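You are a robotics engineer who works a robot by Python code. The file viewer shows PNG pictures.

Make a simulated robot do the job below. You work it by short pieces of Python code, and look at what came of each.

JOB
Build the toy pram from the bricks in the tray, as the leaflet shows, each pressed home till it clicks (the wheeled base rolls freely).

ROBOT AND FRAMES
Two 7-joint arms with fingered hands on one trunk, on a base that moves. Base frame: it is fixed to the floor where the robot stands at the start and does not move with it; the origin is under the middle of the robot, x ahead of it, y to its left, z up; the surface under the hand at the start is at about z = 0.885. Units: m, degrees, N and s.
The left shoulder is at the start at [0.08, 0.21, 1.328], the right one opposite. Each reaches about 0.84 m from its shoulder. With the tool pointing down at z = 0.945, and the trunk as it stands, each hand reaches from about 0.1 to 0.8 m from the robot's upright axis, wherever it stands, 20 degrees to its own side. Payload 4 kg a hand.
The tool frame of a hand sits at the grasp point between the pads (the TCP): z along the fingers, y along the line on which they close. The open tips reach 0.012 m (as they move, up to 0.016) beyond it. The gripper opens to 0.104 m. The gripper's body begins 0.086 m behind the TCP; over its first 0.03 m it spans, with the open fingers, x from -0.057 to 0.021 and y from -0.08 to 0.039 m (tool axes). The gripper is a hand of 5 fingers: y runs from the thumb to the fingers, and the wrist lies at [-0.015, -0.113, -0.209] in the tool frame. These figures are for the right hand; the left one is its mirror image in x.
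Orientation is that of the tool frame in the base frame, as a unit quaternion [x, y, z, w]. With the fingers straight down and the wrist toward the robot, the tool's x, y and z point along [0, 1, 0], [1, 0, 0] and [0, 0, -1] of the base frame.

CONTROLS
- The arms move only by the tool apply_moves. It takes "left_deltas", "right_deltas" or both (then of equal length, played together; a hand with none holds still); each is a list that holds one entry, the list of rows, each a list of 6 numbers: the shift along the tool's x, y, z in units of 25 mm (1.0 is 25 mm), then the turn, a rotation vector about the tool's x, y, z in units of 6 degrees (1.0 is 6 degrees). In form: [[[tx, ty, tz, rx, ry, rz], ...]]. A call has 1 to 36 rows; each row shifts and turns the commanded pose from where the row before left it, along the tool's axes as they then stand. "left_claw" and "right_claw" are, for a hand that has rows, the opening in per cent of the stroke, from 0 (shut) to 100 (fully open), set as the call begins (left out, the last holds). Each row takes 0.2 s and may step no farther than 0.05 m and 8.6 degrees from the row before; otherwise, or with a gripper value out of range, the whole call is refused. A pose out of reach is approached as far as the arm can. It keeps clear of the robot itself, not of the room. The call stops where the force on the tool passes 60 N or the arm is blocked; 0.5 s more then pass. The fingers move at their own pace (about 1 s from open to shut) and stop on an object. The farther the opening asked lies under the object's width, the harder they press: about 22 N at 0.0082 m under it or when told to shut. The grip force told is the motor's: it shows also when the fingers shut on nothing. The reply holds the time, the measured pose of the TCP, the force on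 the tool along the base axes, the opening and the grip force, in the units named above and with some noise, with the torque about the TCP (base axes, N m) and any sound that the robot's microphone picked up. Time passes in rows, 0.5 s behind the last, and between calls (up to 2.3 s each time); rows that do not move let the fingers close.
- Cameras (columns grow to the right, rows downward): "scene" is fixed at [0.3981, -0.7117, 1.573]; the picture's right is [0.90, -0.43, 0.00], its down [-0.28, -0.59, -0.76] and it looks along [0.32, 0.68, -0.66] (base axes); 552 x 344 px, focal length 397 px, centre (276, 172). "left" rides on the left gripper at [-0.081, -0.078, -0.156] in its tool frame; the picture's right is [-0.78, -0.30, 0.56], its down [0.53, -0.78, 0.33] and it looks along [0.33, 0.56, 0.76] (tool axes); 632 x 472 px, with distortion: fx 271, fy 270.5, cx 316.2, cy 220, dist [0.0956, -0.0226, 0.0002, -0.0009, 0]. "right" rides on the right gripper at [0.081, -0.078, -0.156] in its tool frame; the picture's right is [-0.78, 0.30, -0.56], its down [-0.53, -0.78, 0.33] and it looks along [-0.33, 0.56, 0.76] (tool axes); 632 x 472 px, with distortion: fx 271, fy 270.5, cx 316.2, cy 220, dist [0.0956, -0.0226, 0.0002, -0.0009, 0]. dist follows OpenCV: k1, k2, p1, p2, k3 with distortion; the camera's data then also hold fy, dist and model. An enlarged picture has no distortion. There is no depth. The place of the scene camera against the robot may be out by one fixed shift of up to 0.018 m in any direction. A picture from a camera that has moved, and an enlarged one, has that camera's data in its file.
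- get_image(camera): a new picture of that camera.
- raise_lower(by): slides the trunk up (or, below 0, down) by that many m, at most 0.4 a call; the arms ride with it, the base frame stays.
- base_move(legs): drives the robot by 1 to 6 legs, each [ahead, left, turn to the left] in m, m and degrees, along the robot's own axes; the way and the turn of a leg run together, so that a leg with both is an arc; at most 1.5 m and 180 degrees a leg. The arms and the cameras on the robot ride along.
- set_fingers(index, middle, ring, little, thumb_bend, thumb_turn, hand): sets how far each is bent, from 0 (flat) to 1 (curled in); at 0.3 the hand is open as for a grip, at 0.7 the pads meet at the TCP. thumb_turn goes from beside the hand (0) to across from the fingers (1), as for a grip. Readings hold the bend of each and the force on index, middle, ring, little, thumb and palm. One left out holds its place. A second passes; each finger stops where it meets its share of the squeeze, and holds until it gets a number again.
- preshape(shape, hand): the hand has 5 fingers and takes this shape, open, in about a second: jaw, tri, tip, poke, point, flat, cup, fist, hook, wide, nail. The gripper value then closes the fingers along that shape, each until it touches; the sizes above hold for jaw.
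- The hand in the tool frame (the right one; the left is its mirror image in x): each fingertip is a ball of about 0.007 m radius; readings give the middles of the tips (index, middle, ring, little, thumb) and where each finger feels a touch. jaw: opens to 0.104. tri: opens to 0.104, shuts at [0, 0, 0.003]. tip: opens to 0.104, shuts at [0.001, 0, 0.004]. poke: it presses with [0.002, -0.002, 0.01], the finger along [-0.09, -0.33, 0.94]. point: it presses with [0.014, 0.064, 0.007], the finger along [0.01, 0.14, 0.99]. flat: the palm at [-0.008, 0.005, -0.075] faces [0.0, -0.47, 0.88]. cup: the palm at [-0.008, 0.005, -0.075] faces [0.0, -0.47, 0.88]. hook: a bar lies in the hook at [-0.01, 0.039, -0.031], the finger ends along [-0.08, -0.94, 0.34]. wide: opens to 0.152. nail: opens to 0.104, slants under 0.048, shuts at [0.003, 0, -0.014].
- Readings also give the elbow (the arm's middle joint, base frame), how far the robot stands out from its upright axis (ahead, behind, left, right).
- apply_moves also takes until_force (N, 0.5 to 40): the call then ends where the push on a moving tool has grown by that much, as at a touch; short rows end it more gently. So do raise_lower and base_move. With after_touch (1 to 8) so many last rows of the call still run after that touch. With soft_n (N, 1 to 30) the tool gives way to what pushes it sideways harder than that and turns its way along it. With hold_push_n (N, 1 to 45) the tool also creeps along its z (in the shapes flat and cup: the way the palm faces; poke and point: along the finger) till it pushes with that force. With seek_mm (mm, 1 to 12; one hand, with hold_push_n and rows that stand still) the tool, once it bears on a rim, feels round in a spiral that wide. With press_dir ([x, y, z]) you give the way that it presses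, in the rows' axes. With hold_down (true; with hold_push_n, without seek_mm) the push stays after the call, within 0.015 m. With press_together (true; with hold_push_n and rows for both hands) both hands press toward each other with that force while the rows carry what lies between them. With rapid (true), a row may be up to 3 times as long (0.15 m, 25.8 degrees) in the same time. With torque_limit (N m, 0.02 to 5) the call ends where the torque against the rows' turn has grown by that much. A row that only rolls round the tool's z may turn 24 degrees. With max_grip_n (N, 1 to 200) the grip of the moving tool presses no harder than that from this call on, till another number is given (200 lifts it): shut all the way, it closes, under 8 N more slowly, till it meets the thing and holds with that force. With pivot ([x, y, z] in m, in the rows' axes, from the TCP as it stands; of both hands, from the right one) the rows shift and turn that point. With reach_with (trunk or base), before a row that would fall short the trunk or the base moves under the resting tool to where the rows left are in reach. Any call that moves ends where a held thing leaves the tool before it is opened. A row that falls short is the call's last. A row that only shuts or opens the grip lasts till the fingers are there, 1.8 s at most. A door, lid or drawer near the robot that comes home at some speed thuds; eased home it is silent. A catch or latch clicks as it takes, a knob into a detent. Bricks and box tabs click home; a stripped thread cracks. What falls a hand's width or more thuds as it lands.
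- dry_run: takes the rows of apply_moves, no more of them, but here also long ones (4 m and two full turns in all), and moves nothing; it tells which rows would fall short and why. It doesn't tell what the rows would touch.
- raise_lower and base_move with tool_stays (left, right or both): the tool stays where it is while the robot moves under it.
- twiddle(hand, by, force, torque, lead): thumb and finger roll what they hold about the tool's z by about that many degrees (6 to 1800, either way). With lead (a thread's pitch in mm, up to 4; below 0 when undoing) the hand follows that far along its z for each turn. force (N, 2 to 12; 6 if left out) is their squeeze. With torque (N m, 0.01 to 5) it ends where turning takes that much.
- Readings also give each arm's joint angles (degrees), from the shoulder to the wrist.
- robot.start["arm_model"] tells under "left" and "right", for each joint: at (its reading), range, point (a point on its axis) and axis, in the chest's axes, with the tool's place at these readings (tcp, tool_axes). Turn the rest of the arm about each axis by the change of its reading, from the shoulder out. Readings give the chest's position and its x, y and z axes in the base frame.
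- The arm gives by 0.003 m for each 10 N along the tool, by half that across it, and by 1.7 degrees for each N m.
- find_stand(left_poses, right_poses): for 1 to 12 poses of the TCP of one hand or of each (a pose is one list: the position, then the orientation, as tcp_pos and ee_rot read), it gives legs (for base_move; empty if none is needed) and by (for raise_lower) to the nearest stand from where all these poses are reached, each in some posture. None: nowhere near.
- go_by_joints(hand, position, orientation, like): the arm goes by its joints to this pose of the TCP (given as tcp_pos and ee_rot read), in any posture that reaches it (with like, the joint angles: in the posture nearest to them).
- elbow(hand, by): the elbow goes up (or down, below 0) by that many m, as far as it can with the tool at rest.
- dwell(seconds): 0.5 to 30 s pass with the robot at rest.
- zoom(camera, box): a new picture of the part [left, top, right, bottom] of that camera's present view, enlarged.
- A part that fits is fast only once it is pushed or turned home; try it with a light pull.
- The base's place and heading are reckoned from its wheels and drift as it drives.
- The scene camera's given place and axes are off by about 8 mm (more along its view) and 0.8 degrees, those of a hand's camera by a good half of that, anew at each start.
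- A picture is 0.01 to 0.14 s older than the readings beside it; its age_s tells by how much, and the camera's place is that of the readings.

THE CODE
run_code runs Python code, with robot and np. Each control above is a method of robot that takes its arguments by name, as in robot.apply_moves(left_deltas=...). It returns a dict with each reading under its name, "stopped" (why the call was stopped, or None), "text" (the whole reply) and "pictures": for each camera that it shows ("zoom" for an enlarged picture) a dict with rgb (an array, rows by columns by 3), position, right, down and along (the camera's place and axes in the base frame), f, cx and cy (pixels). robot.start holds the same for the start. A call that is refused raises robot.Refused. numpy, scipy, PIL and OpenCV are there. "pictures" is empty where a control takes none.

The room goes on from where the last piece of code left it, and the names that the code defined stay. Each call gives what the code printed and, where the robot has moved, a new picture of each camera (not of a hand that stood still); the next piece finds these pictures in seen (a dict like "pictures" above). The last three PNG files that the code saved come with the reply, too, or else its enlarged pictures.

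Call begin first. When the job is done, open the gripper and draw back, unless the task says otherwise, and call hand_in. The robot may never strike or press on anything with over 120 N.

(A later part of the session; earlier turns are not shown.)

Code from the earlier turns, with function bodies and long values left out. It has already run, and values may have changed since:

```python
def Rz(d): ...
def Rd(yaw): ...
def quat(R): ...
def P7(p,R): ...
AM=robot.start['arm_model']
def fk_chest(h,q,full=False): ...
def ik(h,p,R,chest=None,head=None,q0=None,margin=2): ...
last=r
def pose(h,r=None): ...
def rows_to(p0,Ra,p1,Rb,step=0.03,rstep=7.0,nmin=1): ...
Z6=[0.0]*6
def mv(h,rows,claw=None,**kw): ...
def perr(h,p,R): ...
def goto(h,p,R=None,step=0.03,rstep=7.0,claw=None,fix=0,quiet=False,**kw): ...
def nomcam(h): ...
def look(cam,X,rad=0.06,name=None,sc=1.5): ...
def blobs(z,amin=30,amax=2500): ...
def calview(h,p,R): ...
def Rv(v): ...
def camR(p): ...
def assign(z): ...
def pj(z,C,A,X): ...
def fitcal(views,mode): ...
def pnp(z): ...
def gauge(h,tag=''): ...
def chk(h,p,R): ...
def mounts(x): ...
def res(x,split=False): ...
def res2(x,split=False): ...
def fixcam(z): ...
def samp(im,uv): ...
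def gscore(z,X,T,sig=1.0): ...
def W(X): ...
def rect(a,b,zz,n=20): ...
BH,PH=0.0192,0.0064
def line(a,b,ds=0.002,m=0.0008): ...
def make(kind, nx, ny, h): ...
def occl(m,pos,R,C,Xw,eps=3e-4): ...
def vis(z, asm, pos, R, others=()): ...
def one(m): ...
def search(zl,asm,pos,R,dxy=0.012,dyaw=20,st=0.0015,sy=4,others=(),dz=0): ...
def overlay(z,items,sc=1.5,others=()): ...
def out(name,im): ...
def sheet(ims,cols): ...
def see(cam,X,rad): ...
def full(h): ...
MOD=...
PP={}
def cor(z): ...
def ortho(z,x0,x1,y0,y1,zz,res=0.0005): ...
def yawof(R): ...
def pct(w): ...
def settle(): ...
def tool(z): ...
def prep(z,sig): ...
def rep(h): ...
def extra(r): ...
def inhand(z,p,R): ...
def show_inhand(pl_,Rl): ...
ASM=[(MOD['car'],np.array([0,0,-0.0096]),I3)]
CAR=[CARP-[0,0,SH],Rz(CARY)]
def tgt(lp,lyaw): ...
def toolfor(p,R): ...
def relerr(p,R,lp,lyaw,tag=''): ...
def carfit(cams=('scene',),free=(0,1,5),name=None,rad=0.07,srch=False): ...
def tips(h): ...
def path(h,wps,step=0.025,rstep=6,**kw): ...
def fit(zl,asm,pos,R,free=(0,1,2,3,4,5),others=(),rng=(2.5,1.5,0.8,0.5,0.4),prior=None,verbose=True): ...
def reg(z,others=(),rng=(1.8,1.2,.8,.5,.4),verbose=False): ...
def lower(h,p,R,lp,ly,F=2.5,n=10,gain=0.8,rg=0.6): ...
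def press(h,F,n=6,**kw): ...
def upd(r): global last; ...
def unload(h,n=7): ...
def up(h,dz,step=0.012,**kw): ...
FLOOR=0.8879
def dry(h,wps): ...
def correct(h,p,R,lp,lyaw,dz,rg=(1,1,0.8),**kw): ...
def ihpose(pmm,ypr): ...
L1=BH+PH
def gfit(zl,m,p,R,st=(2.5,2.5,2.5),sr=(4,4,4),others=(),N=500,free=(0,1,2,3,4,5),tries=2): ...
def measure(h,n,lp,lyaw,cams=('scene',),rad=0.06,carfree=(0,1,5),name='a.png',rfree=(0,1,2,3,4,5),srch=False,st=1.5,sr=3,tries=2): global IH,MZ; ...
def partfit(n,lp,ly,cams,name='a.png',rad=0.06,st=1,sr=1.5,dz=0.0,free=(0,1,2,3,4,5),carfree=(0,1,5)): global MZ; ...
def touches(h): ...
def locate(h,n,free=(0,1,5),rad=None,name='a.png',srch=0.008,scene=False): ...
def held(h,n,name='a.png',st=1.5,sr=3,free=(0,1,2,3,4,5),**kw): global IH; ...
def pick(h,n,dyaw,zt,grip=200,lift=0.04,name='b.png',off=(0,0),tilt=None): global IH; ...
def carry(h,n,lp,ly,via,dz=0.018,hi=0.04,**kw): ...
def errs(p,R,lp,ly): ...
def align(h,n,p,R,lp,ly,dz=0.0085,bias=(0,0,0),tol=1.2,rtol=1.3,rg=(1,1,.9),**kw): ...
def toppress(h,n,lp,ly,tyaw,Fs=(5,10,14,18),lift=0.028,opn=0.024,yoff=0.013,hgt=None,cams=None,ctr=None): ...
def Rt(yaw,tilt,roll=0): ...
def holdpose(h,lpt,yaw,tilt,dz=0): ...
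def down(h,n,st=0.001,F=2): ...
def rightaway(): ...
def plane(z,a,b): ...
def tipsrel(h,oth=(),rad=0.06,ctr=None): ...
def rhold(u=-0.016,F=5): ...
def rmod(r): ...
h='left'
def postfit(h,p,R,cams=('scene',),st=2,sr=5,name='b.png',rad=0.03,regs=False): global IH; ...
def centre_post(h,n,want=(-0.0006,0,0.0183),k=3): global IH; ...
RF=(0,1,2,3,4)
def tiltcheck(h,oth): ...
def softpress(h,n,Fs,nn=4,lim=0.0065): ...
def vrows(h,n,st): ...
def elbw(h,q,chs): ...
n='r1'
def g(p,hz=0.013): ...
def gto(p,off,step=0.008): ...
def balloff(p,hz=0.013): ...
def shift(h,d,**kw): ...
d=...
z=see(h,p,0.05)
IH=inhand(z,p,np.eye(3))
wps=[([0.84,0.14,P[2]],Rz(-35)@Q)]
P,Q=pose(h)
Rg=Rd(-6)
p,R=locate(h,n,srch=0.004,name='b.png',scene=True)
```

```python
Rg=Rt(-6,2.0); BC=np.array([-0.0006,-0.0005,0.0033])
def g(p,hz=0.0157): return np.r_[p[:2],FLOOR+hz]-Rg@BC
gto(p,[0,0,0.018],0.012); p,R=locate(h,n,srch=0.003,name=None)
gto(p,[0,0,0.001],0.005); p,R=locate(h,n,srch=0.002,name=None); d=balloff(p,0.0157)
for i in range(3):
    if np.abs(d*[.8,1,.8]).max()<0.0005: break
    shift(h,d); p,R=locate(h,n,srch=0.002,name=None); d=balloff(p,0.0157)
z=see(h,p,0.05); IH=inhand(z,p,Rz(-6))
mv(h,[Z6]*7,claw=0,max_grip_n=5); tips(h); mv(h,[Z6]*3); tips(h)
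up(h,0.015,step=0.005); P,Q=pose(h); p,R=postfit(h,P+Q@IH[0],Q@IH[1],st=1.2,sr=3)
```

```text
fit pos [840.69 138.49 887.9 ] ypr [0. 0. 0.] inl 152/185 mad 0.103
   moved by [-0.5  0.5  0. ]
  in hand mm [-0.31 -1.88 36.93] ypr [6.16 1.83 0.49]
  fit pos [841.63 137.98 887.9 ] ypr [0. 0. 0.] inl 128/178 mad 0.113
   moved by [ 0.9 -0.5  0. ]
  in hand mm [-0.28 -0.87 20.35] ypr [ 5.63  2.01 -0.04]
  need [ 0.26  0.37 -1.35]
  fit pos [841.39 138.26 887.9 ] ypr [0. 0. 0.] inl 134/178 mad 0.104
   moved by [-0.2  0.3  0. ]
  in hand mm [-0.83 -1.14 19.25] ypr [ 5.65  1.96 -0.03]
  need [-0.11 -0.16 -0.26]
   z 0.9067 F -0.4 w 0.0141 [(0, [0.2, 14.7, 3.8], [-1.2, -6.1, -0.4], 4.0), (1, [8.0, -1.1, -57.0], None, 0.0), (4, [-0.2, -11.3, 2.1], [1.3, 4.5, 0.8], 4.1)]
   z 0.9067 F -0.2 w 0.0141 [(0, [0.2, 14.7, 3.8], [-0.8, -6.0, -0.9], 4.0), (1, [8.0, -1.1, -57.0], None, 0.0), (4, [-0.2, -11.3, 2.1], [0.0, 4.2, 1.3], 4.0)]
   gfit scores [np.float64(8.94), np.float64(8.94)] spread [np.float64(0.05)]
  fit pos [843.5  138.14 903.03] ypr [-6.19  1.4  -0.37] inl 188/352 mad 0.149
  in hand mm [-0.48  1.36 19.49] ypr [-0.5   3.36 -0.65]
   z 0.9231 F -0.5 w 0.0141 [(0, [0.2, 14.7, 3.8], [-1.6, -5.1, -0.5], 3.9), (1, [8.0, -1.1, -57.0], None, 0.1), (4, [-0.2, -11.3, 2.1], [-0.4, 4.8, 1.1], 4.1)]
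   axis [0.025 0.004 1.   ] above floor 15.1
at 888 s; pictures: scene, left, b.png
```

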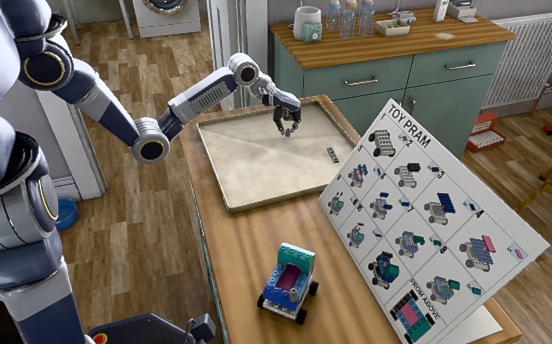

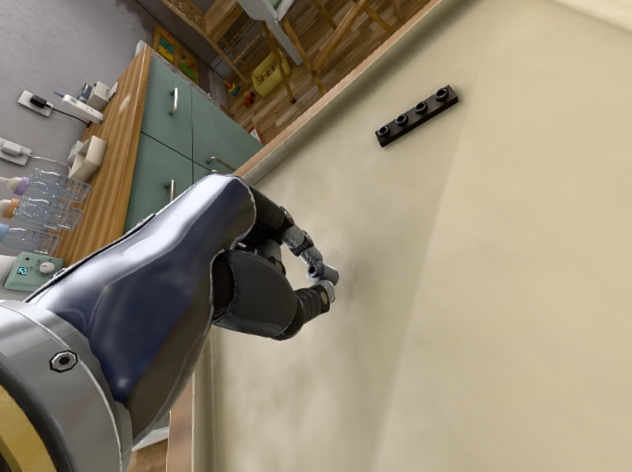

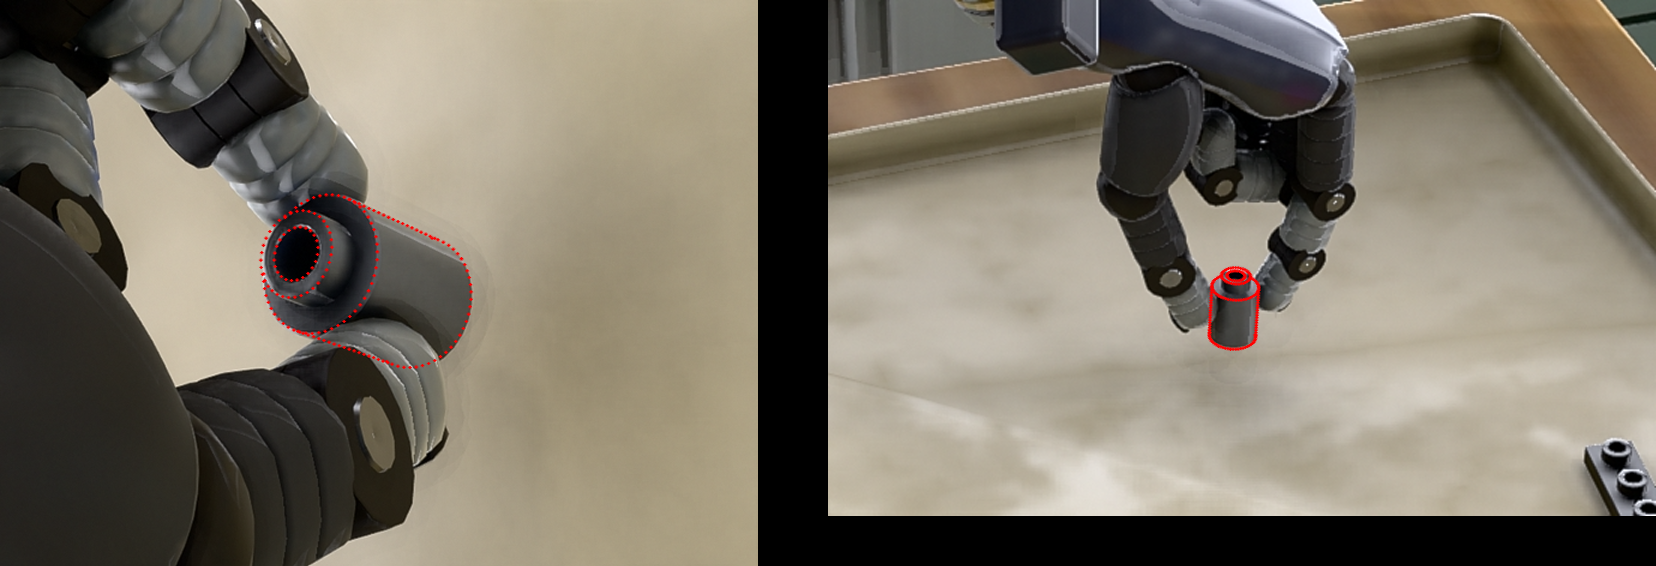

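```python
lp=np.array([-0.040,0.024,L1+BH]); ly=-90; HN='r1'
P,Q=pose(h); p,R=tgt(lp,ly); Pq,Qq=toolfor(p,R)
path(h,[(np.r_[P[:2],0.98],Q),([0.68,0.0,1.02],Rd(-25)),([0.60,-0.15,1.04],Rd(-35)),(np.r_[Pq[:2],1.04],Qq),(Pq+[0,0,0.018],Qq)],step=0.02); tips(h)
p,R=measure(h,'r1',lp,ly,st=1.5,sr=3,rfree=RF,rad=0.055); e,a=errs(p,R,lp,ly)
if np.hypot(*e[:2])<4 and np.abs(a[:2]).max()<5:
    p,R,ok=align(h,'r1',p,R,lp,ly,dz=0.0075,tol=0.7,rtol=1.6,rg=(.9,.9,0),rfree=RF,rad=0.055,name='b.png'); print(ok); tips(h)
```

```text
left err [-0.9 -0.6 -2.9] [ 0.2 -0.1 -0.1] elb [0.4421, 0.0129, 1.0245] q [-39.3, 45.4, -26.4, 82.2, 2.8, -86.3, 24.2] w 0.0126 4.4
   z 0.9957 F 0.0 w 0.0126 [(0, [-0.8, 12.3, 4.7], [-0.3, -3.0, -0.6], 3.9), (1, [8.0, -1.1, -57.0], None, 0.0), (4, [-0.6, -13.4, 3.3], [-0.9, 6.9, -0.1], 3.9)]
car  fit pos [ 605.31 -329.63  916.45] ypr [40.51  0.    0.  ] inl 673/1388 mad 0.139
reg  fit pos [ 605.48 -330.21  916.25] ypr [40.31 -0.07  0.11] inl 423/1469 mad 0.154
   gfit scores [np.float64(8.74), np.float64(8.74)] spread [np.float64(0.01)]
  fit pos [ 556.41 -336.91  977.67] ypr [-49.38  -2.81  -0.46] inl 222/362 mad 0.125
   joint err uvz [-1.9   2.22 16.42] rot [-2.81  0.46  0.1 ]
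  in hand mm [-1.57  0.83 18.49] ypr [-0.45  0.59 -1.23]
  move [ 3.32 -1.16 -8.84] [2.19 1.33 0.  ]
car  fit pos [ 605.29 -329.66  916.45] ypr [40.52  0.    0.  ] inl 644/1369 mad 0.132
reg  fit pos [ 606.01 -330.06  916.28] ypr [40.37 -0.04  0.14] inl 435/1438 mad 0.160
   gfit scores [np.float64(8.64), np.float64(8.64)] spread [np.float64(0.01)]
  fit pos [ 559.89 -336.92  968.73] ypr [-49.34  -0.35  -0.08] inl 211/363 mad 0.116
   joint err uvz [ 0.77 -0.02  7.48] rot [-0.35  0.08  0.14]
  in hand mm [-1.5   0.93 18.86] ypr [-0.45  0.78 -1.32]
  move [-0.55 -0.57  0.03] [0.28 0.15 0.  ]
car  fit pos [ 605.3  -329.65  916.45] ypr [40.52  0.    0.  ] inl 653/1367 mad 0.138
reg  fit pos [ 605.89 -329.84  916.67] ypr [40.33 -0.07  0.13] inl 413/1441 mad 0.167
   gfit scores [np.float64(8.68), np.float64(8.68)] spread [np.float64(0.02)]
  fit pos [ 559.58 -337.36  969.23] ypr [-49.36   0.69  -0.03] inl 200/362 mad 0.128
   joint err uvz [ 0.23 -0.15  7.98] rot [0.69 0.03 0.12]
  in hand mm [-1.27  0.81 18.68] ypr [-0.46  1.42 -1.1 ]
True
   z 0.9879 F 0.0 w 0.0135 [(0, [-0.8, 12.3, 4.7], [0.3, -3.4, -1.9], 4.0), (1, [8.0, -1.1, -57.0], None, 0.0), (4, [0.5, -13.6, 3.8], [-1.2, 6.1, -0.6], 4.0)]
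at 898 s; pictures: scene, left, a.png, b.png
```

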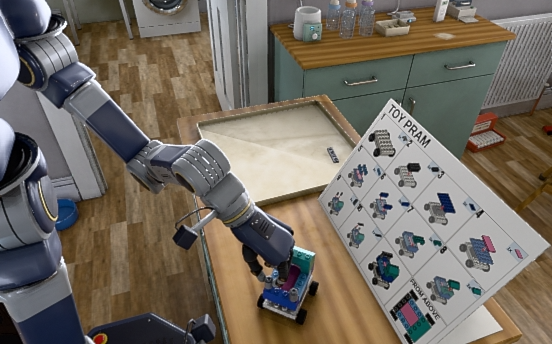

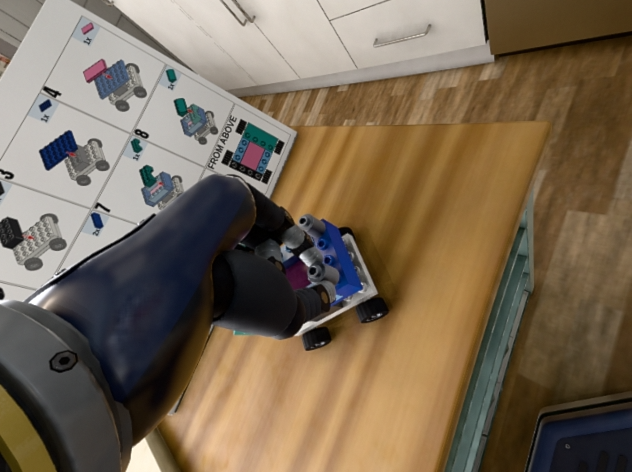

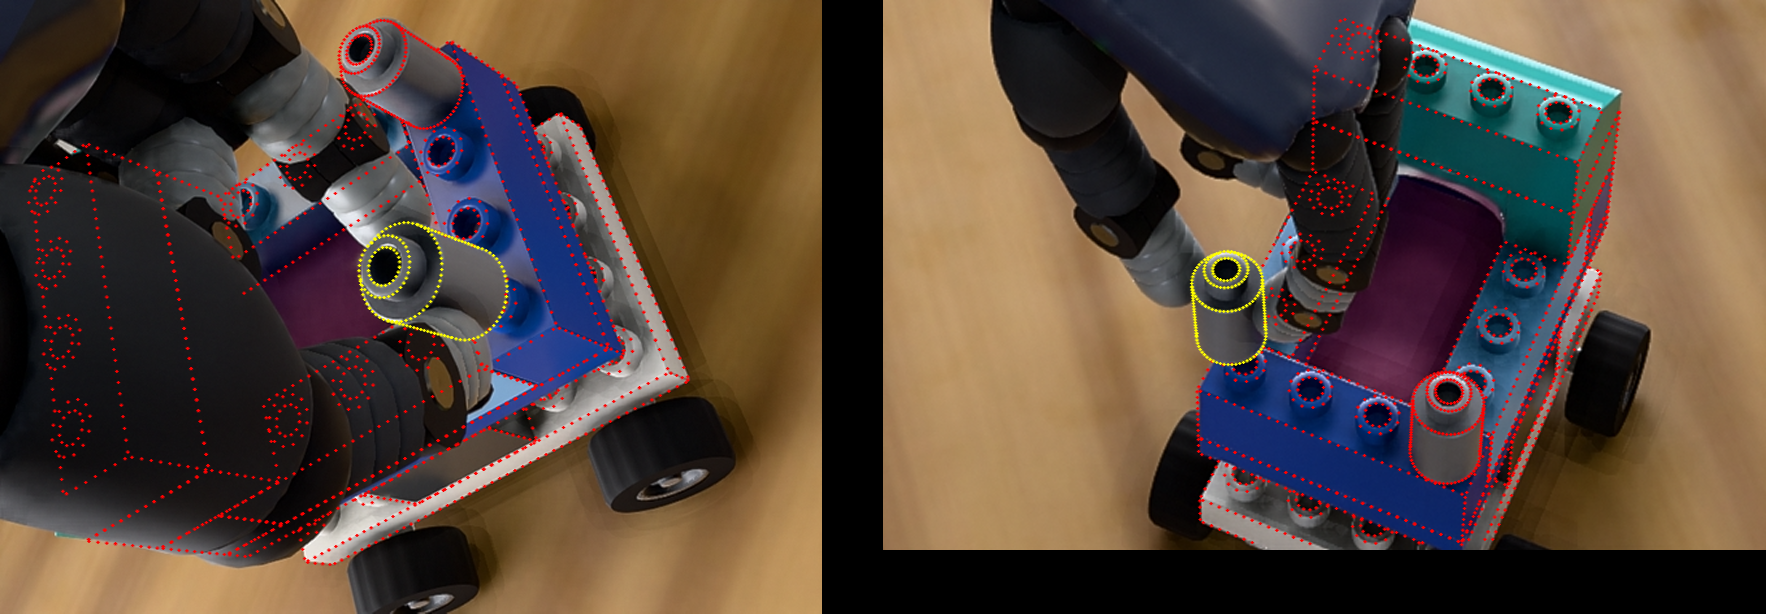

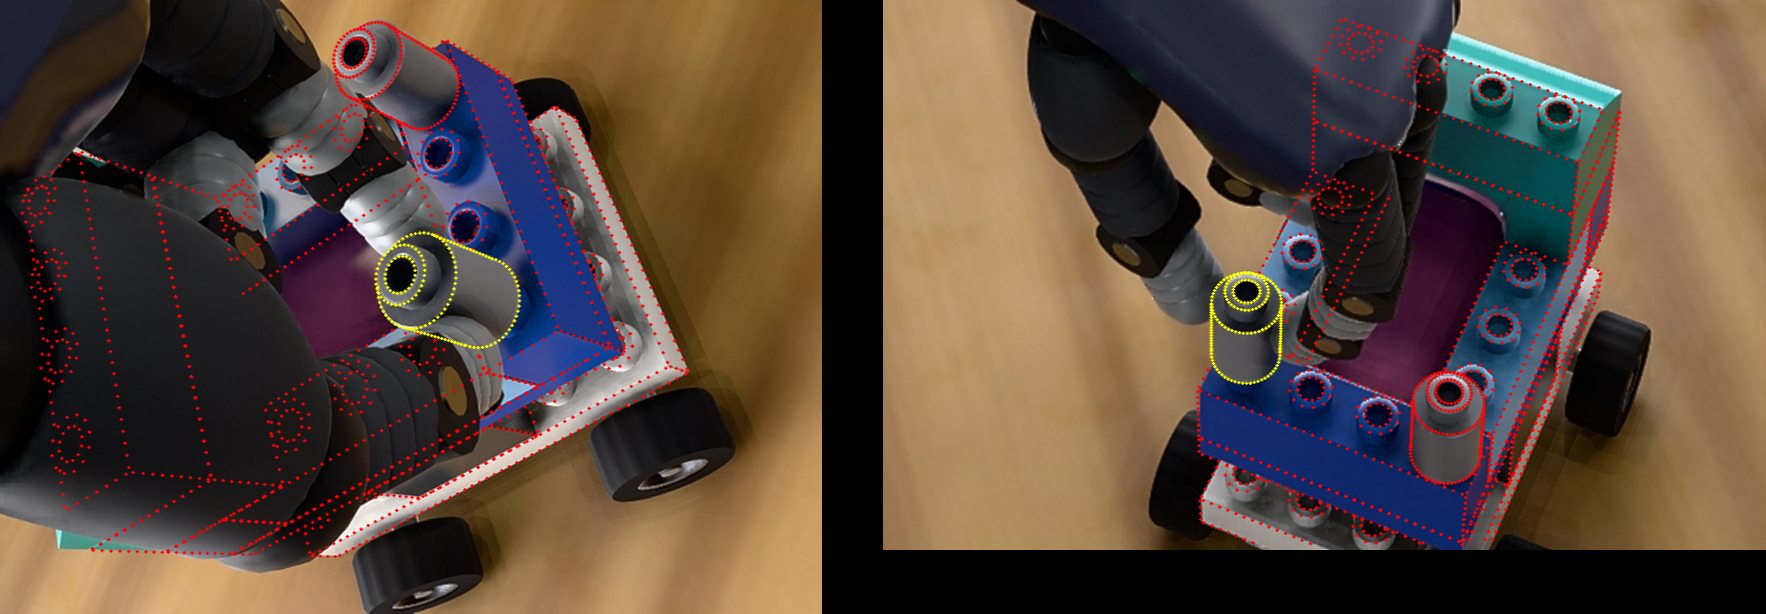

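```python
r=lower(h,p,R,lp,ly,F=1.5,n=5,rg=0); tips(h)
p,R=measure(h,'r1',lp,ly,st=1.2,sr=2,rfree=RF,rad=0.055); e,a=errs(p,R,lp,ly)
def steppress(h,n,k=14,st=0.0004,Fmax=4.2):
    z0=pose(h)[0][2]
    for i in range(k):
        r=mv(h,vrows(h,1,-st)+[Z6]*3); F=last[h+'_mean force']; print(i,'F',F,'drop',round((z0-pose(h)[0][2])*1000,1),last[h+'_finger forces'],end='')
        t=tiltcheck(h,[(MOD[n],*tgt(lp,ly))])
        if 'click' in r['text']: return True
        if F[2]>Fmax or t>0.9: return False
    return False
if np.hypot(*e[:2])<0.8:
    c=steppress(h,'r1'); print(c)
    p,R=measure(h,'r1',lp,ly,st=1.2,sr=2,rfree=RF,rad=0.055,name='b.png'); touches(h)
```

```text
z 0.9824 F 1.2 w 0.0136 [(0, [-0.8, 12.3, 4.7], [0.3, -5.3, -1.9], 4.0), (1, [8.0, -1.1, -57.0], None, 0.1), (4, [0.5, -13.6, 3.8], [-1.2, 6.3, -0.5], 4.4)]
car  fit pos [ 605.25 -329.67  916.45] ypr [40.48  0.    0.  ] inl 630/1371 mad 0.137
reg  fit pos [ 605.77 -329.67  916.37] ypr [40.33 -0.06  0.08] inl 394/1439 mad 0.155
   gfit scores [np.float64(9.16), np.float64(9.15)] spread [np.float64(0.03)]
  fit pos [ 559.38 -337.61  964.19] ypr [-49.44   1.3   -0.61] inl 203/363 mad 0.124
   joint err uvz [-0.04 -0.26  2.94] rot [1.3  0.61 0.09]
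  in hand mm [-1.58  0.42 17.95] ypr [-0.48  1.99 -1.67]
0 F [0.03, 0.37, 1.82] drop 0.0 [3.9, 0.0, 0.1, 0.0, 4.4, 0.0]   pram shift [ 0.5  0.1 -0.4] rot [ 0.  -0.2  0. ]
1 F [-0.07, -0.05, 1.42] drop 0.0 [4.0, 0.1, 0.0, 0.0, 4.4, 0.0]   pram shift [ 0.5  0.1 -0.3] rot [ 0.  -0.2  0. ]
2 F [-0.66, 0.27, 2.83] drop 0.7 [4.0, 0.0, 0.0, 0.0, 4.7, 0.0]   pram shift [ 0.5  0.1 -0.3] rot [ 0.  -0.1  0. ]
3 F [-0.33, 0.64, 2.9] drop 0.8 [4.1, 0.0, 0.0, 0.1, 4.7, 0.0]   pram shift [ 0.5  0.1 -0.2] rot [ 0.  -0.1  0. ]
4 F [0.08, 0.26, 3.4] drop 0.3 [4.3, 0.0, 0.0, 0.0, 4.5, 0.0]   pram shift [-0.6  0.1 -0.3] rot [ 0.  -0.1  0. ]
5 F [-0.03, 0.45, 2.96] drop 0.6 [4.1, 0.1, 0.1, 0.0, 4.6, 0.1]   pram shift [-0.7  0.1 -0.3] rot [-0.  -0.2  0.1]
6 F [0.03, 0.08, 3.1] drop 0.6 [4.2, 0.0, 0.0, 0.0, 4.7, 0.0]   pram shift [-0.7  0.1 -0.2] rot [-0.  -0.1  0.1]
7 F [-0.29, 0.44, 4.9] drop 1.8 [4.1, 0.0, 0.0, 0.0, 5.0, 0.0]   pram shift [-0.7  0.1 -0.3] rot [ 0.  -0.3  0.1]
False
car  fit pos [ 604.34 -330.47  916.45] ypr [40.53  0.    0.  ] inl 678/1362 mad 0.115
reg  fit pos [ 604.66 -330.79  915.96] ypr [40.35 -0.12  0.13] inl 372/1436 mad 0.170
   gfit scores [np.float64(9.59), np.float64(9.58)] spread [np.float64(0.01)]
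  fit pos [ 558.36 -338.47  963.41] ypr [-49.46   1.73  -4.83] inl 208/355 mad 0.116
   joint err uvz [-0.15 -0.21  2.16] rot [1.72 4.83 0.08]
  in hand mm [-2.78  0.11 17.13] ypr [-0.6   2.62 -5.85]
   touches uvz [[-39.7, 14.9, 61.3], None, None, None, [-39.5, 30.0, 61.4]]
at 908 s; pictures: scene, left, a.png, b.png
```

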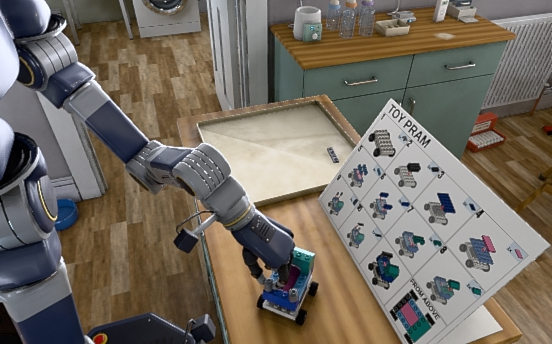

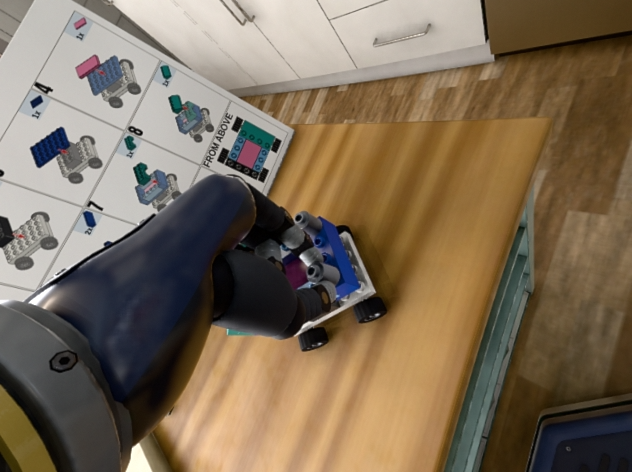

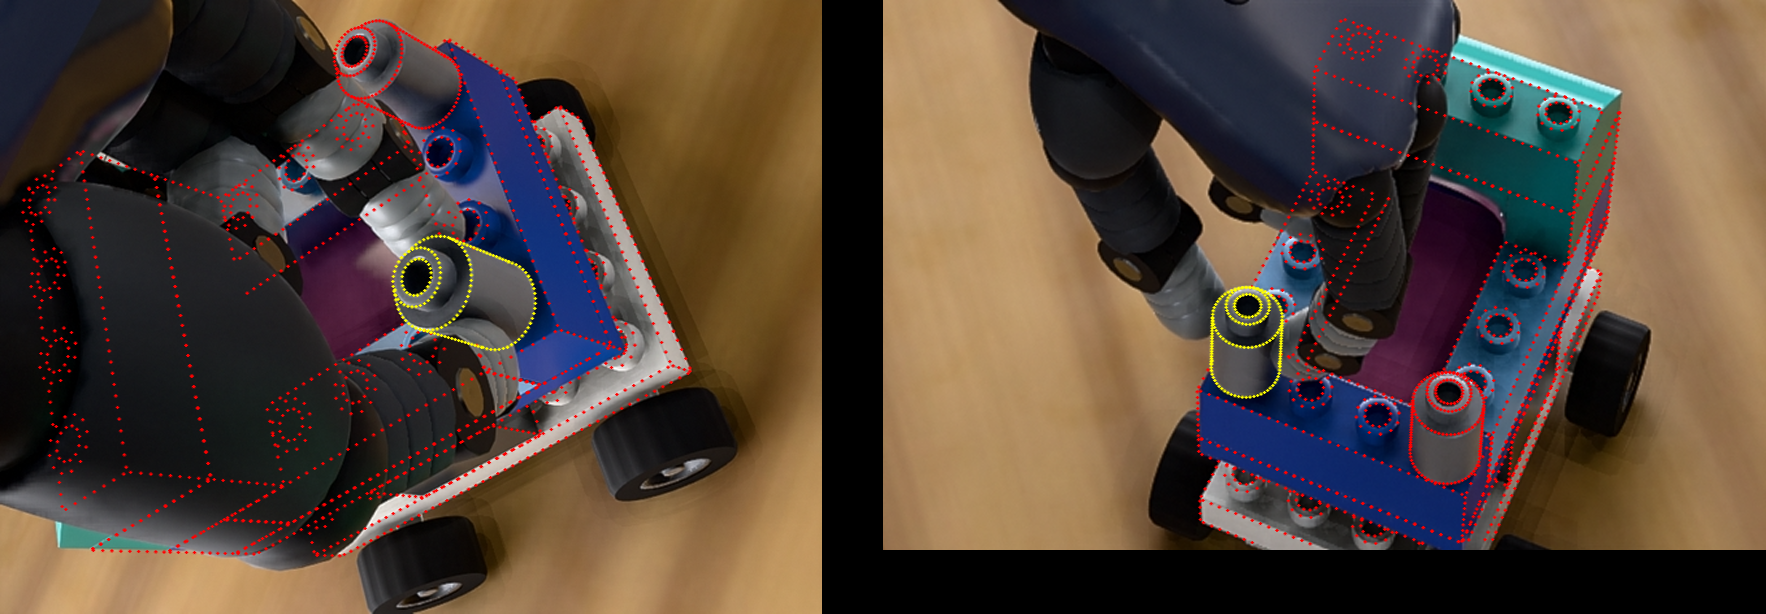

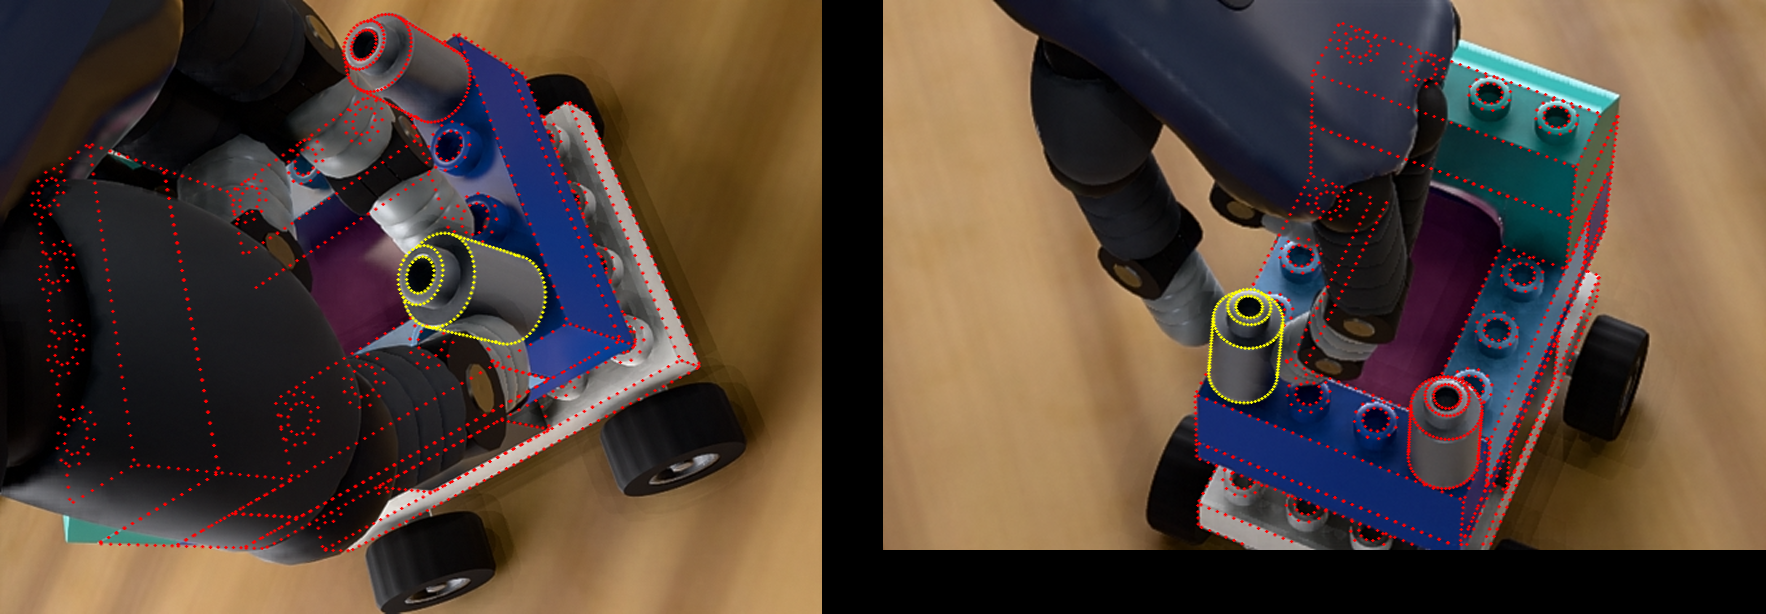

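```python
mv(h,vrows(h,1,0.0007)+[Z6]*2); rep(h)
def upright(h,p,R,gain=1.0):
    e,a=errs(p,R,lp,ly); rv=CAR[1]@np.radians([-a[0],-a[1],0])*gain
    Qa=R@IH[1].T; Pa=p-Qa@IH[0]; Pb=p+Rv(rv)@(Pa-p); Qb=Rv(rv)@Qa
    return mv(h,rows_to(Pa,Qa,Pb,Qb,0.002,1.5)+[Z6]*2)
upright(h,p,R); rep(h)
p,R=measure(h,'r1',lp,ly,st=1.2,sr=3,rfree=RF,rad=0.055,name='b.png'); touches(h)
```

```text
left tcp [0.5597, -0.3377, 0.9807] F [0.5, -0.5, 2.6] mF [0.26, -0.33, 3.29] M [-0.02, 0.01, 0.03] w 0.0134 grip 5.2 ff [4.7, 0.0, 0.0, 0.0, 4.4, 0.1] tips [[-1.2, 12.6, 2.5], [8.0, -1.1, -57.0], [0.6, -13.3, 2.6]]
left tcp [0.558, -0.3392, 0.9809] F [0.4, -0.5, 3.1] mF [0.23, 0.31, 3.02] M [-0.03, -0.01, 0.0] w 0.0133 grip 5.0 ff [4.5, 0.0, 0.1, 0.0, 4.5, 0.0] tips [[-1.2, 12.6, 2.5], [8.0, -1.1, -57.0], [0.6, -13.3, 2.6]]
car  fit pos [ 603.7  -330.99  916.45] ypr [40.52  0.    0.  ] inl 664/1370 mad 0.121
reg  fit pos [ 604.03 -332.14  916.14] ypr [40.35 -0.06  0.11] inl 418/1449 mad 0.166
   gfit scores [np.float64(9.55), np.float64(9.54)] spread [np.float64(0.02)]
  fit pos [ 557.87 -338.95  963.07] ypr [-49.39  -0.97  -1.21] inl 223/361 mad 0.127
   joint err uvz [-0.01 -0.28  1.82] rot [-0.97  1.21  0.08]
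  in hand mm [-2.88  0.55 17.32] ypr [-0.48  1.51 -6.95]
   touches uvz [[-40.7, 15.5, 61.3], None, None, None, [-40.2, 31.2, 60.5]]
at 911 s; pictures: scene, left, b.png
```

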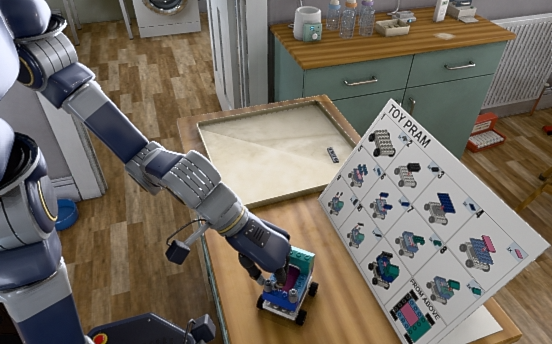

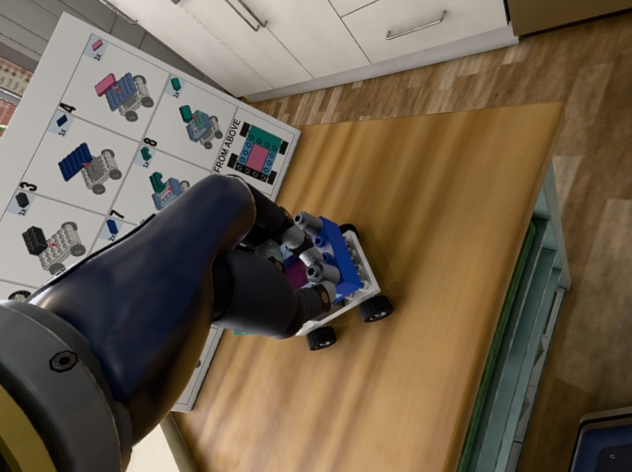

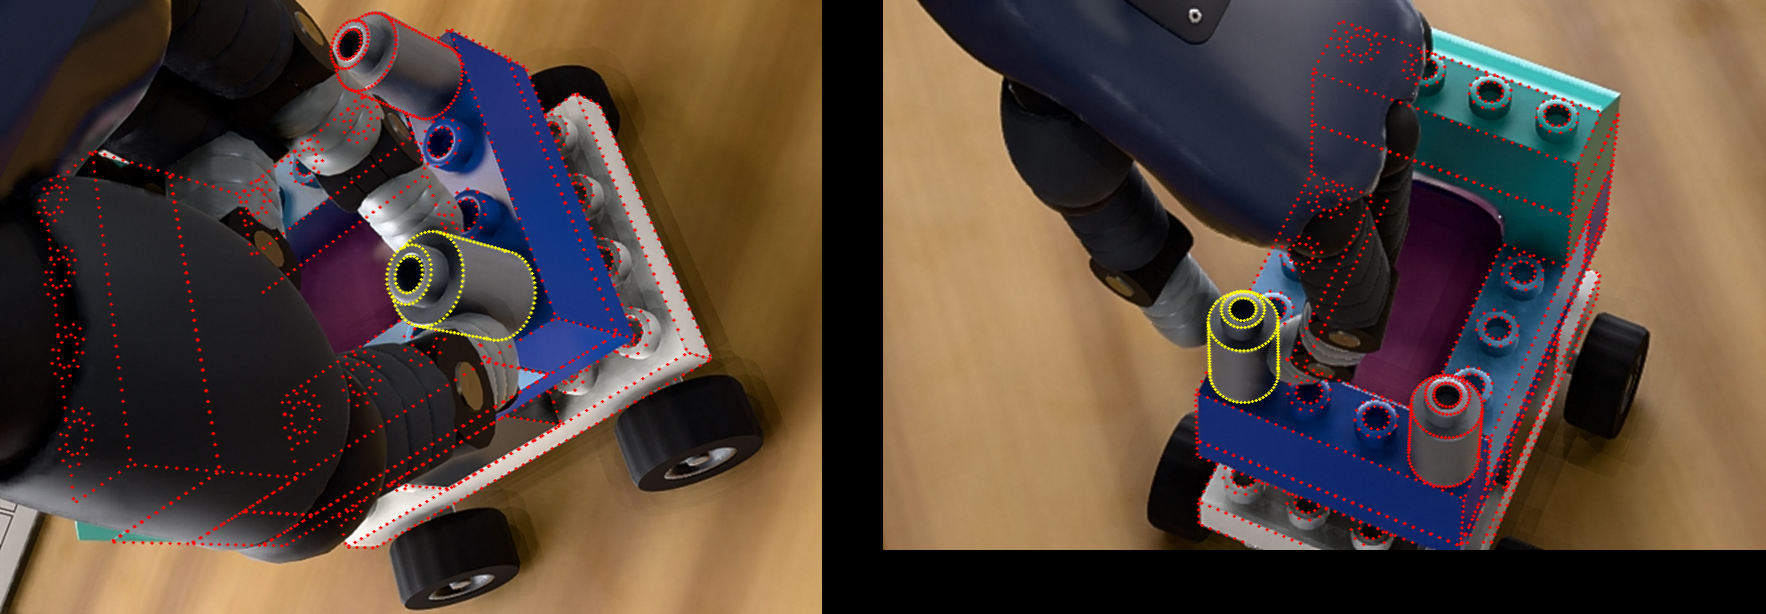

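```python
c=steppress(h,'r1',k=10,st=0.0003,Fmax=4.5); print(c)
p,R=measure(h,'r1',lp,ly,st=1.2,sr=3,rfree=RF,rad=0.055,name='b.png'); touches(h); rep(h)
```

```text
0 F [-0.07, -0.06, 2.92] drop 0.0 [4.5, 0.0, 0.0, 0.0, 4.4, 0.0]   pram shift [0.3 0.  0.1] rot [ 0.  -0.3  0. ]
1 F [-0.1, 0.35, 3.49] drop 0.2 [4.3, 0.0, 0.1, 0.0, 4.7, 0.0]   pram shift [ 0.6  0.  -0. ] rot [-0.  -0.2  0. ]
2 F [-0.01, 0.06, 3.76] drop 0.2 [4.4, 0.0, 0.0, 0.1, 4.7, 0.1]   pram shift [ 0.6  0.  -0.1] rot [-0.  -0.2  0. ]
3 F [-0.08, 0.28, 3.32] drop 0.2 [4.4, 0.1, 0.1, 0.0, 4.7, 0.1]   pram shift [ 0.7  0.  -0.1] rot [-0.  -0.2  0. ]
4 F [-0.52, 0.42, 3.95] drop 1.2 [4.4, 0.1, 0.1, 0.0, 4.8, 0.0]   pram shift [ 1.4  0.1 -0.4] rot [-0.  -0.3  0. ]
5 F [-0.46, 0.36, 4.02] drop 1.2 [4.3, 0.1, 0.0, 0.1, 4.9, 0.0]   pram shift [ 1.3  0.1 -0.2] rot [ 0.  -0.3  0. ]
6 F [-0.65, 0.41, 3.9] drop 1.2 [4.4, 0.0, 0.0, 0.1, 4.8, 0.0]   pram shift [ 1.4  0.1 -0.3] rot [ 0.  -0.3  0. ]
7 F [-0.5, 0.31, 3.78] drop 1.2 [4.4, 0.0, 0.1, 0.0, 4.8, 0.0]   pram shift [ 1.4  0.1 -0.3] rot [-0.  -0.3  0. ]
8 F [0.34, -0.45, 3.69] drop 2.7 [4.9, 0.1, 0.0, 0.0, 4.3, 0.0]   pram shift [ 1.3  0.1 -0.2] rot [-0.  -0.3  0. ]
9 F [-0.27, 0.14, 3.89] drop 2.6 [4.6, 0.0, 0.0, 0.1, 4.7, 0.0]   pram shift [ 1.4  0.1 -0.2] rot [-0.  -0.3  0. ]
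False
car  fit pos [ 604.39 -330.44  916.45] ypr [40.53  0.    0.  ] inl 643/1383 mad 0.116
reg  fit pos [ 604.29 -330.68  915.7 ] ypr [40.43 -0.07  0.13] inl 399/1450 mad 0.146
   gfit scores [np.float64(9.06), np.float64(9.05)] spread [np.float64(0.04)]
  fit pos [ 558.59 -338.63  961.17] ypr [-49.4   -1.51   0.4 ] inl 169/327 mad 0.151
   joint err uvz [-0.13 -0.47 -0.08] rot [-1.51 -0.4   0.08]
  in hand mm [-2.43  0.59 16.86] ypr [-0.46  0.97 -5.42]
   touches uvz [[-40.7, 15.8, 58.6], None, None, None, [-40.1, 30.6, 58.8]]
left tcp [0.5587, -0.3381, 0.9783] F [0.0, -1.1, 3.8] mF [-0.33, 0.0, 3.72] M [0.0, 0.01, -0.01] w 0.0133 grip 4.9 ff [4.5, 0.0, 0.1, 0.0, 4.7, 0.1] tips [[-1.2, 12.6, 2.5], [8.0, -1.1, -57.0], [0.6, -13.3, 2.6]]
at 920 s; pictures: scene, b.png
```

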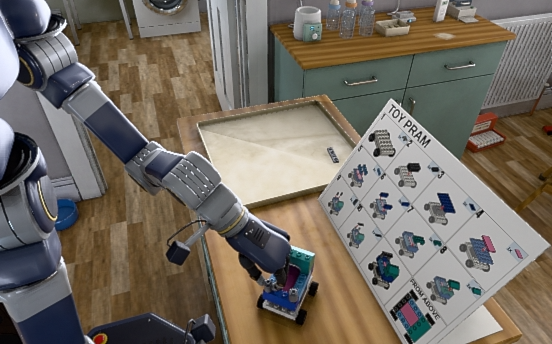

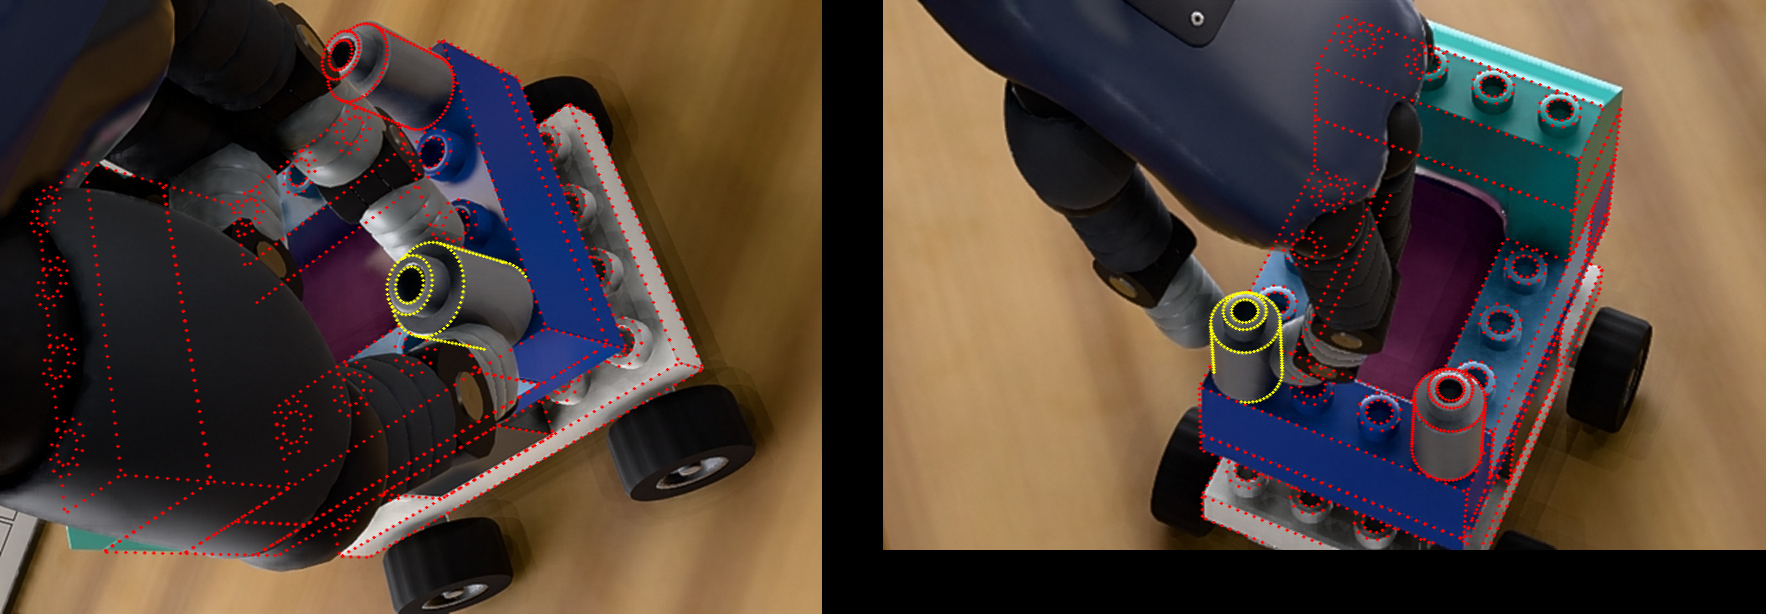

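```python
c=steppress(h,'r1',k=6,st=0.0003,Fmax=4.7); print(c)
p,R=measure(h,'r1',lp,ly,st=1.2,sr=3,rfree=RF,rad=0.055,name='b.png'); touches(h); rep(h)
```

```text
0 F [-0.26, 0.49, 3.81] drop 0.3 [4.3, 0.0, 0.1, 0.1, 5.2, 0.0]   pram shift [ 0.2  0.1 -0.2] rot [-0.  -0.4  0. ]
  **  921.9 heard: click
1 F [-0.73, 0.59, 3.63] drop 0.4 [4.4, 0.0, 0.0, 0.0, 5.4, 0.0]   pram shift [ 0.2  0.1 -0.2] rot [-0.  -0.5  0. ]
True
car  fit pos [ 604.05 -330.74  916.45] ypr [40.56  0.    0.  ] inl 649/1378 mad 0.116
reg  fit pos [ 603.8  -331.07  915.84] ypr [40.45 -0.09  0.12] inl 426/1450 mad 0.144
   gfit scores [np.float64(9.22), np.float64(9.2)] spread [np.float64(0.02)]
  fit pos [ 558.21 -338.89  961.14] ypr [-49.4   -1.     0.54] inl 184/329 mad 0.156
   joint err uvz [-0.13 -0.38 -0.11] rot [-1.   -0.54  0.05]
  in hand mm [-3.    0.82 16.26] ypr [-0.5   1.43 -5.27]
   touches uvz [[-40.2, 15.3, 58.9], None, None, None, [-40.6, 30.9, 57.7]]
left tcp [0.5585, -0.3379, 0.9778] F [-0.7, 0.5, 3.5] mF [-1.07, 0.48, 3.34] M [0.0, -0.02, -0.01] w 0.0155 grip 5.0 ff [4.3, 0.0, 0.0, 0.0, 5.3, 0.0] tips [[-1.7, 14.0, 2.6], [8.0, -1.1, -57.0], [-0.7, -11.5, 3.4]]
at 922 s; pictures: scene, b.png
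```

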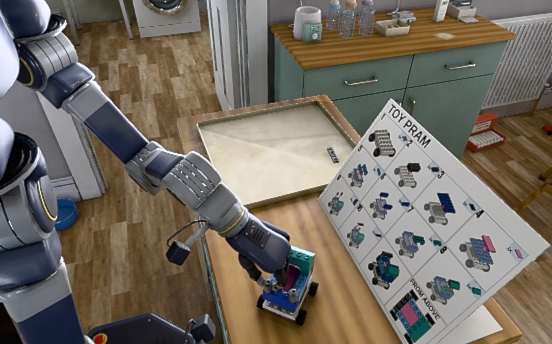

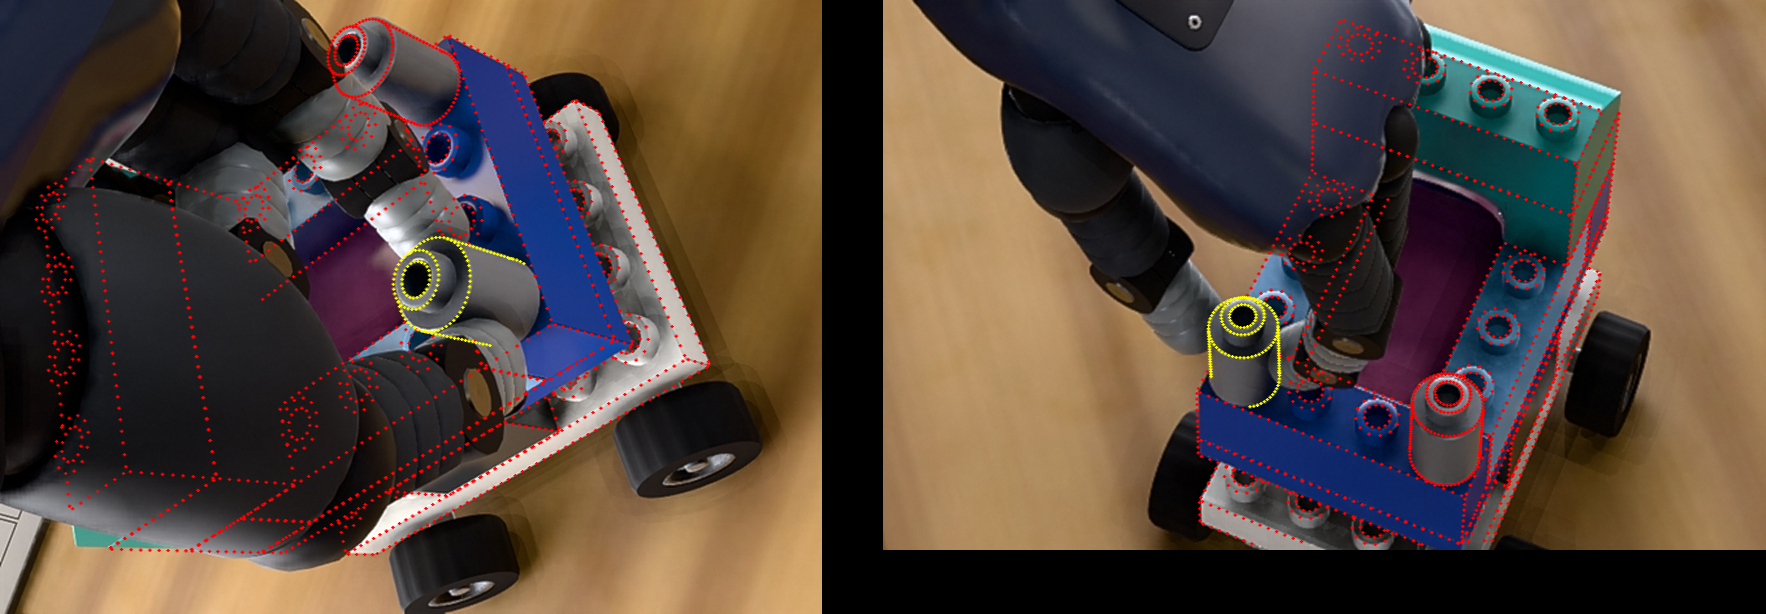

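```python
mv(h,vrows(h,3,0.0005)+[Z6]*2); rep(h)
mv(h,[Z6]*3,claw=pct(0.018)); tips(h); mv(h,[Z6]*2,claw=pct(0.026)); tips(h); up(h,0.02,step=0.007); up(h,0.045)
ASM.append((MOD['r1'],lp.copy(),Rz(-90))); carfit(('scene','left'),srch=True,name='a.png')
pa,Ra=PP['bar']; chk(h,np.r_[pa[:2],0.882],Rd(yawof(Ra)-90))
lpb=np.array([-0.040,0,L1+2*BH]); T=tgt(lpb,0)[0]+[0,0,-0.005]
for yw in (40.5,-139.5):
    for q0 in (None,np.array([-30,50,-30,70,0,-80,-60.]),np.array([-30,50,-30,70,0,-80,100.])):
        q,e=ik(h,T,Rd(yw),q0=q0); print(yw,round(e,1),q.round(0),*elbw(h,q,np.array(last['chest position'])))
print(AM['left']['range'])
```

```text
left tcp [0.5588, -0.3376, 0.9779] F [-0.2, 0.0, 2.7] mF [-0.58, 0.84, 1.78] M [-0.01, 0.0, 0.04] w 0.0161 grip 5.5 ff [4.1, 0.1, 0.1, 0.0, 4.5, 0.0] tips [[-1.7, 14.0, 2.6], [8.0, -1.1, -57.0], [-0.6, -13.1, 2.7]]
   z 0.9763 F 0.8 w 0.0183 [(0, [-0.6, 15.5, 3.0], [-1.1, -3.1, 4.2], 1.2), (1, [8.0, -1.1, -57.0], None, 0.1), (4, [-0.2, -13.9, 2.9], [-0.7, 6.7, -0.3], 0.5)]
   z 0.9761 F 0.7 w 0.0256 [(0, [-0.7, 19.9, 3.1], [-3.6, 0.6, 9.3], 0.3), (1, [8.0, -1.1, -57.0], None, 0.1), (4, [0.3, -18.3, 2.9], None, 0.1)]
  fit pos [ 604.38 -330.44  916.45] ypr [40.62  0.    0.  ] inl 803/1626 mad 0.144
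left res 0.0 q [ -0.  54.  -4.  40.   6. -56.  -4.] elb [0.526 0.119 1.054] wrist [0.818 0.06  1.091]
40.5 1.1 [ -63.   82.  -33.    4.   -1. -100.  112.] [ 0.402 -0.126  1.19 ] [ 0.477 -0.417  1.185]
40.5 1.1 [ -64.   82.  -28.    4.   -6. -100.  112.] [ 0.4   -0.127  1.189] [ 0.477 -0.417  1.185]
40.5 1.1 [ -63.   82.  -35.    4.    1. -100.  112.] [ 0.403 -0.126  1.191] [ 0.477 -0.417  1.185]
-139.5 0.0 [-39.  74. -19.  20.  55. -91. -85.] [ 0.496 -0.052  1.147] [ 0.67  -0.294  1.185]
-139.5 0.0 [-42.  74.  -1.  20.  38. -93. -87.] [ 0.479 -0.065  1.143] [ 0.67  -0.294  1.185]
-139.5 0.0 [-35.  76. -44.  20.  79. -87. -83.] [ 0.518 -0.036  1.163] [ 0.67  -0.294  1.185]
[[-107.0, 107.0], [-66.0, 124.0], [-147.0, 147.0], [2.0, 147.0], [-164.0, 164.0], [-115.0, 115.0], [-172.0, 172.0]]
at 928 s; pictures: scene, left, a.png
```

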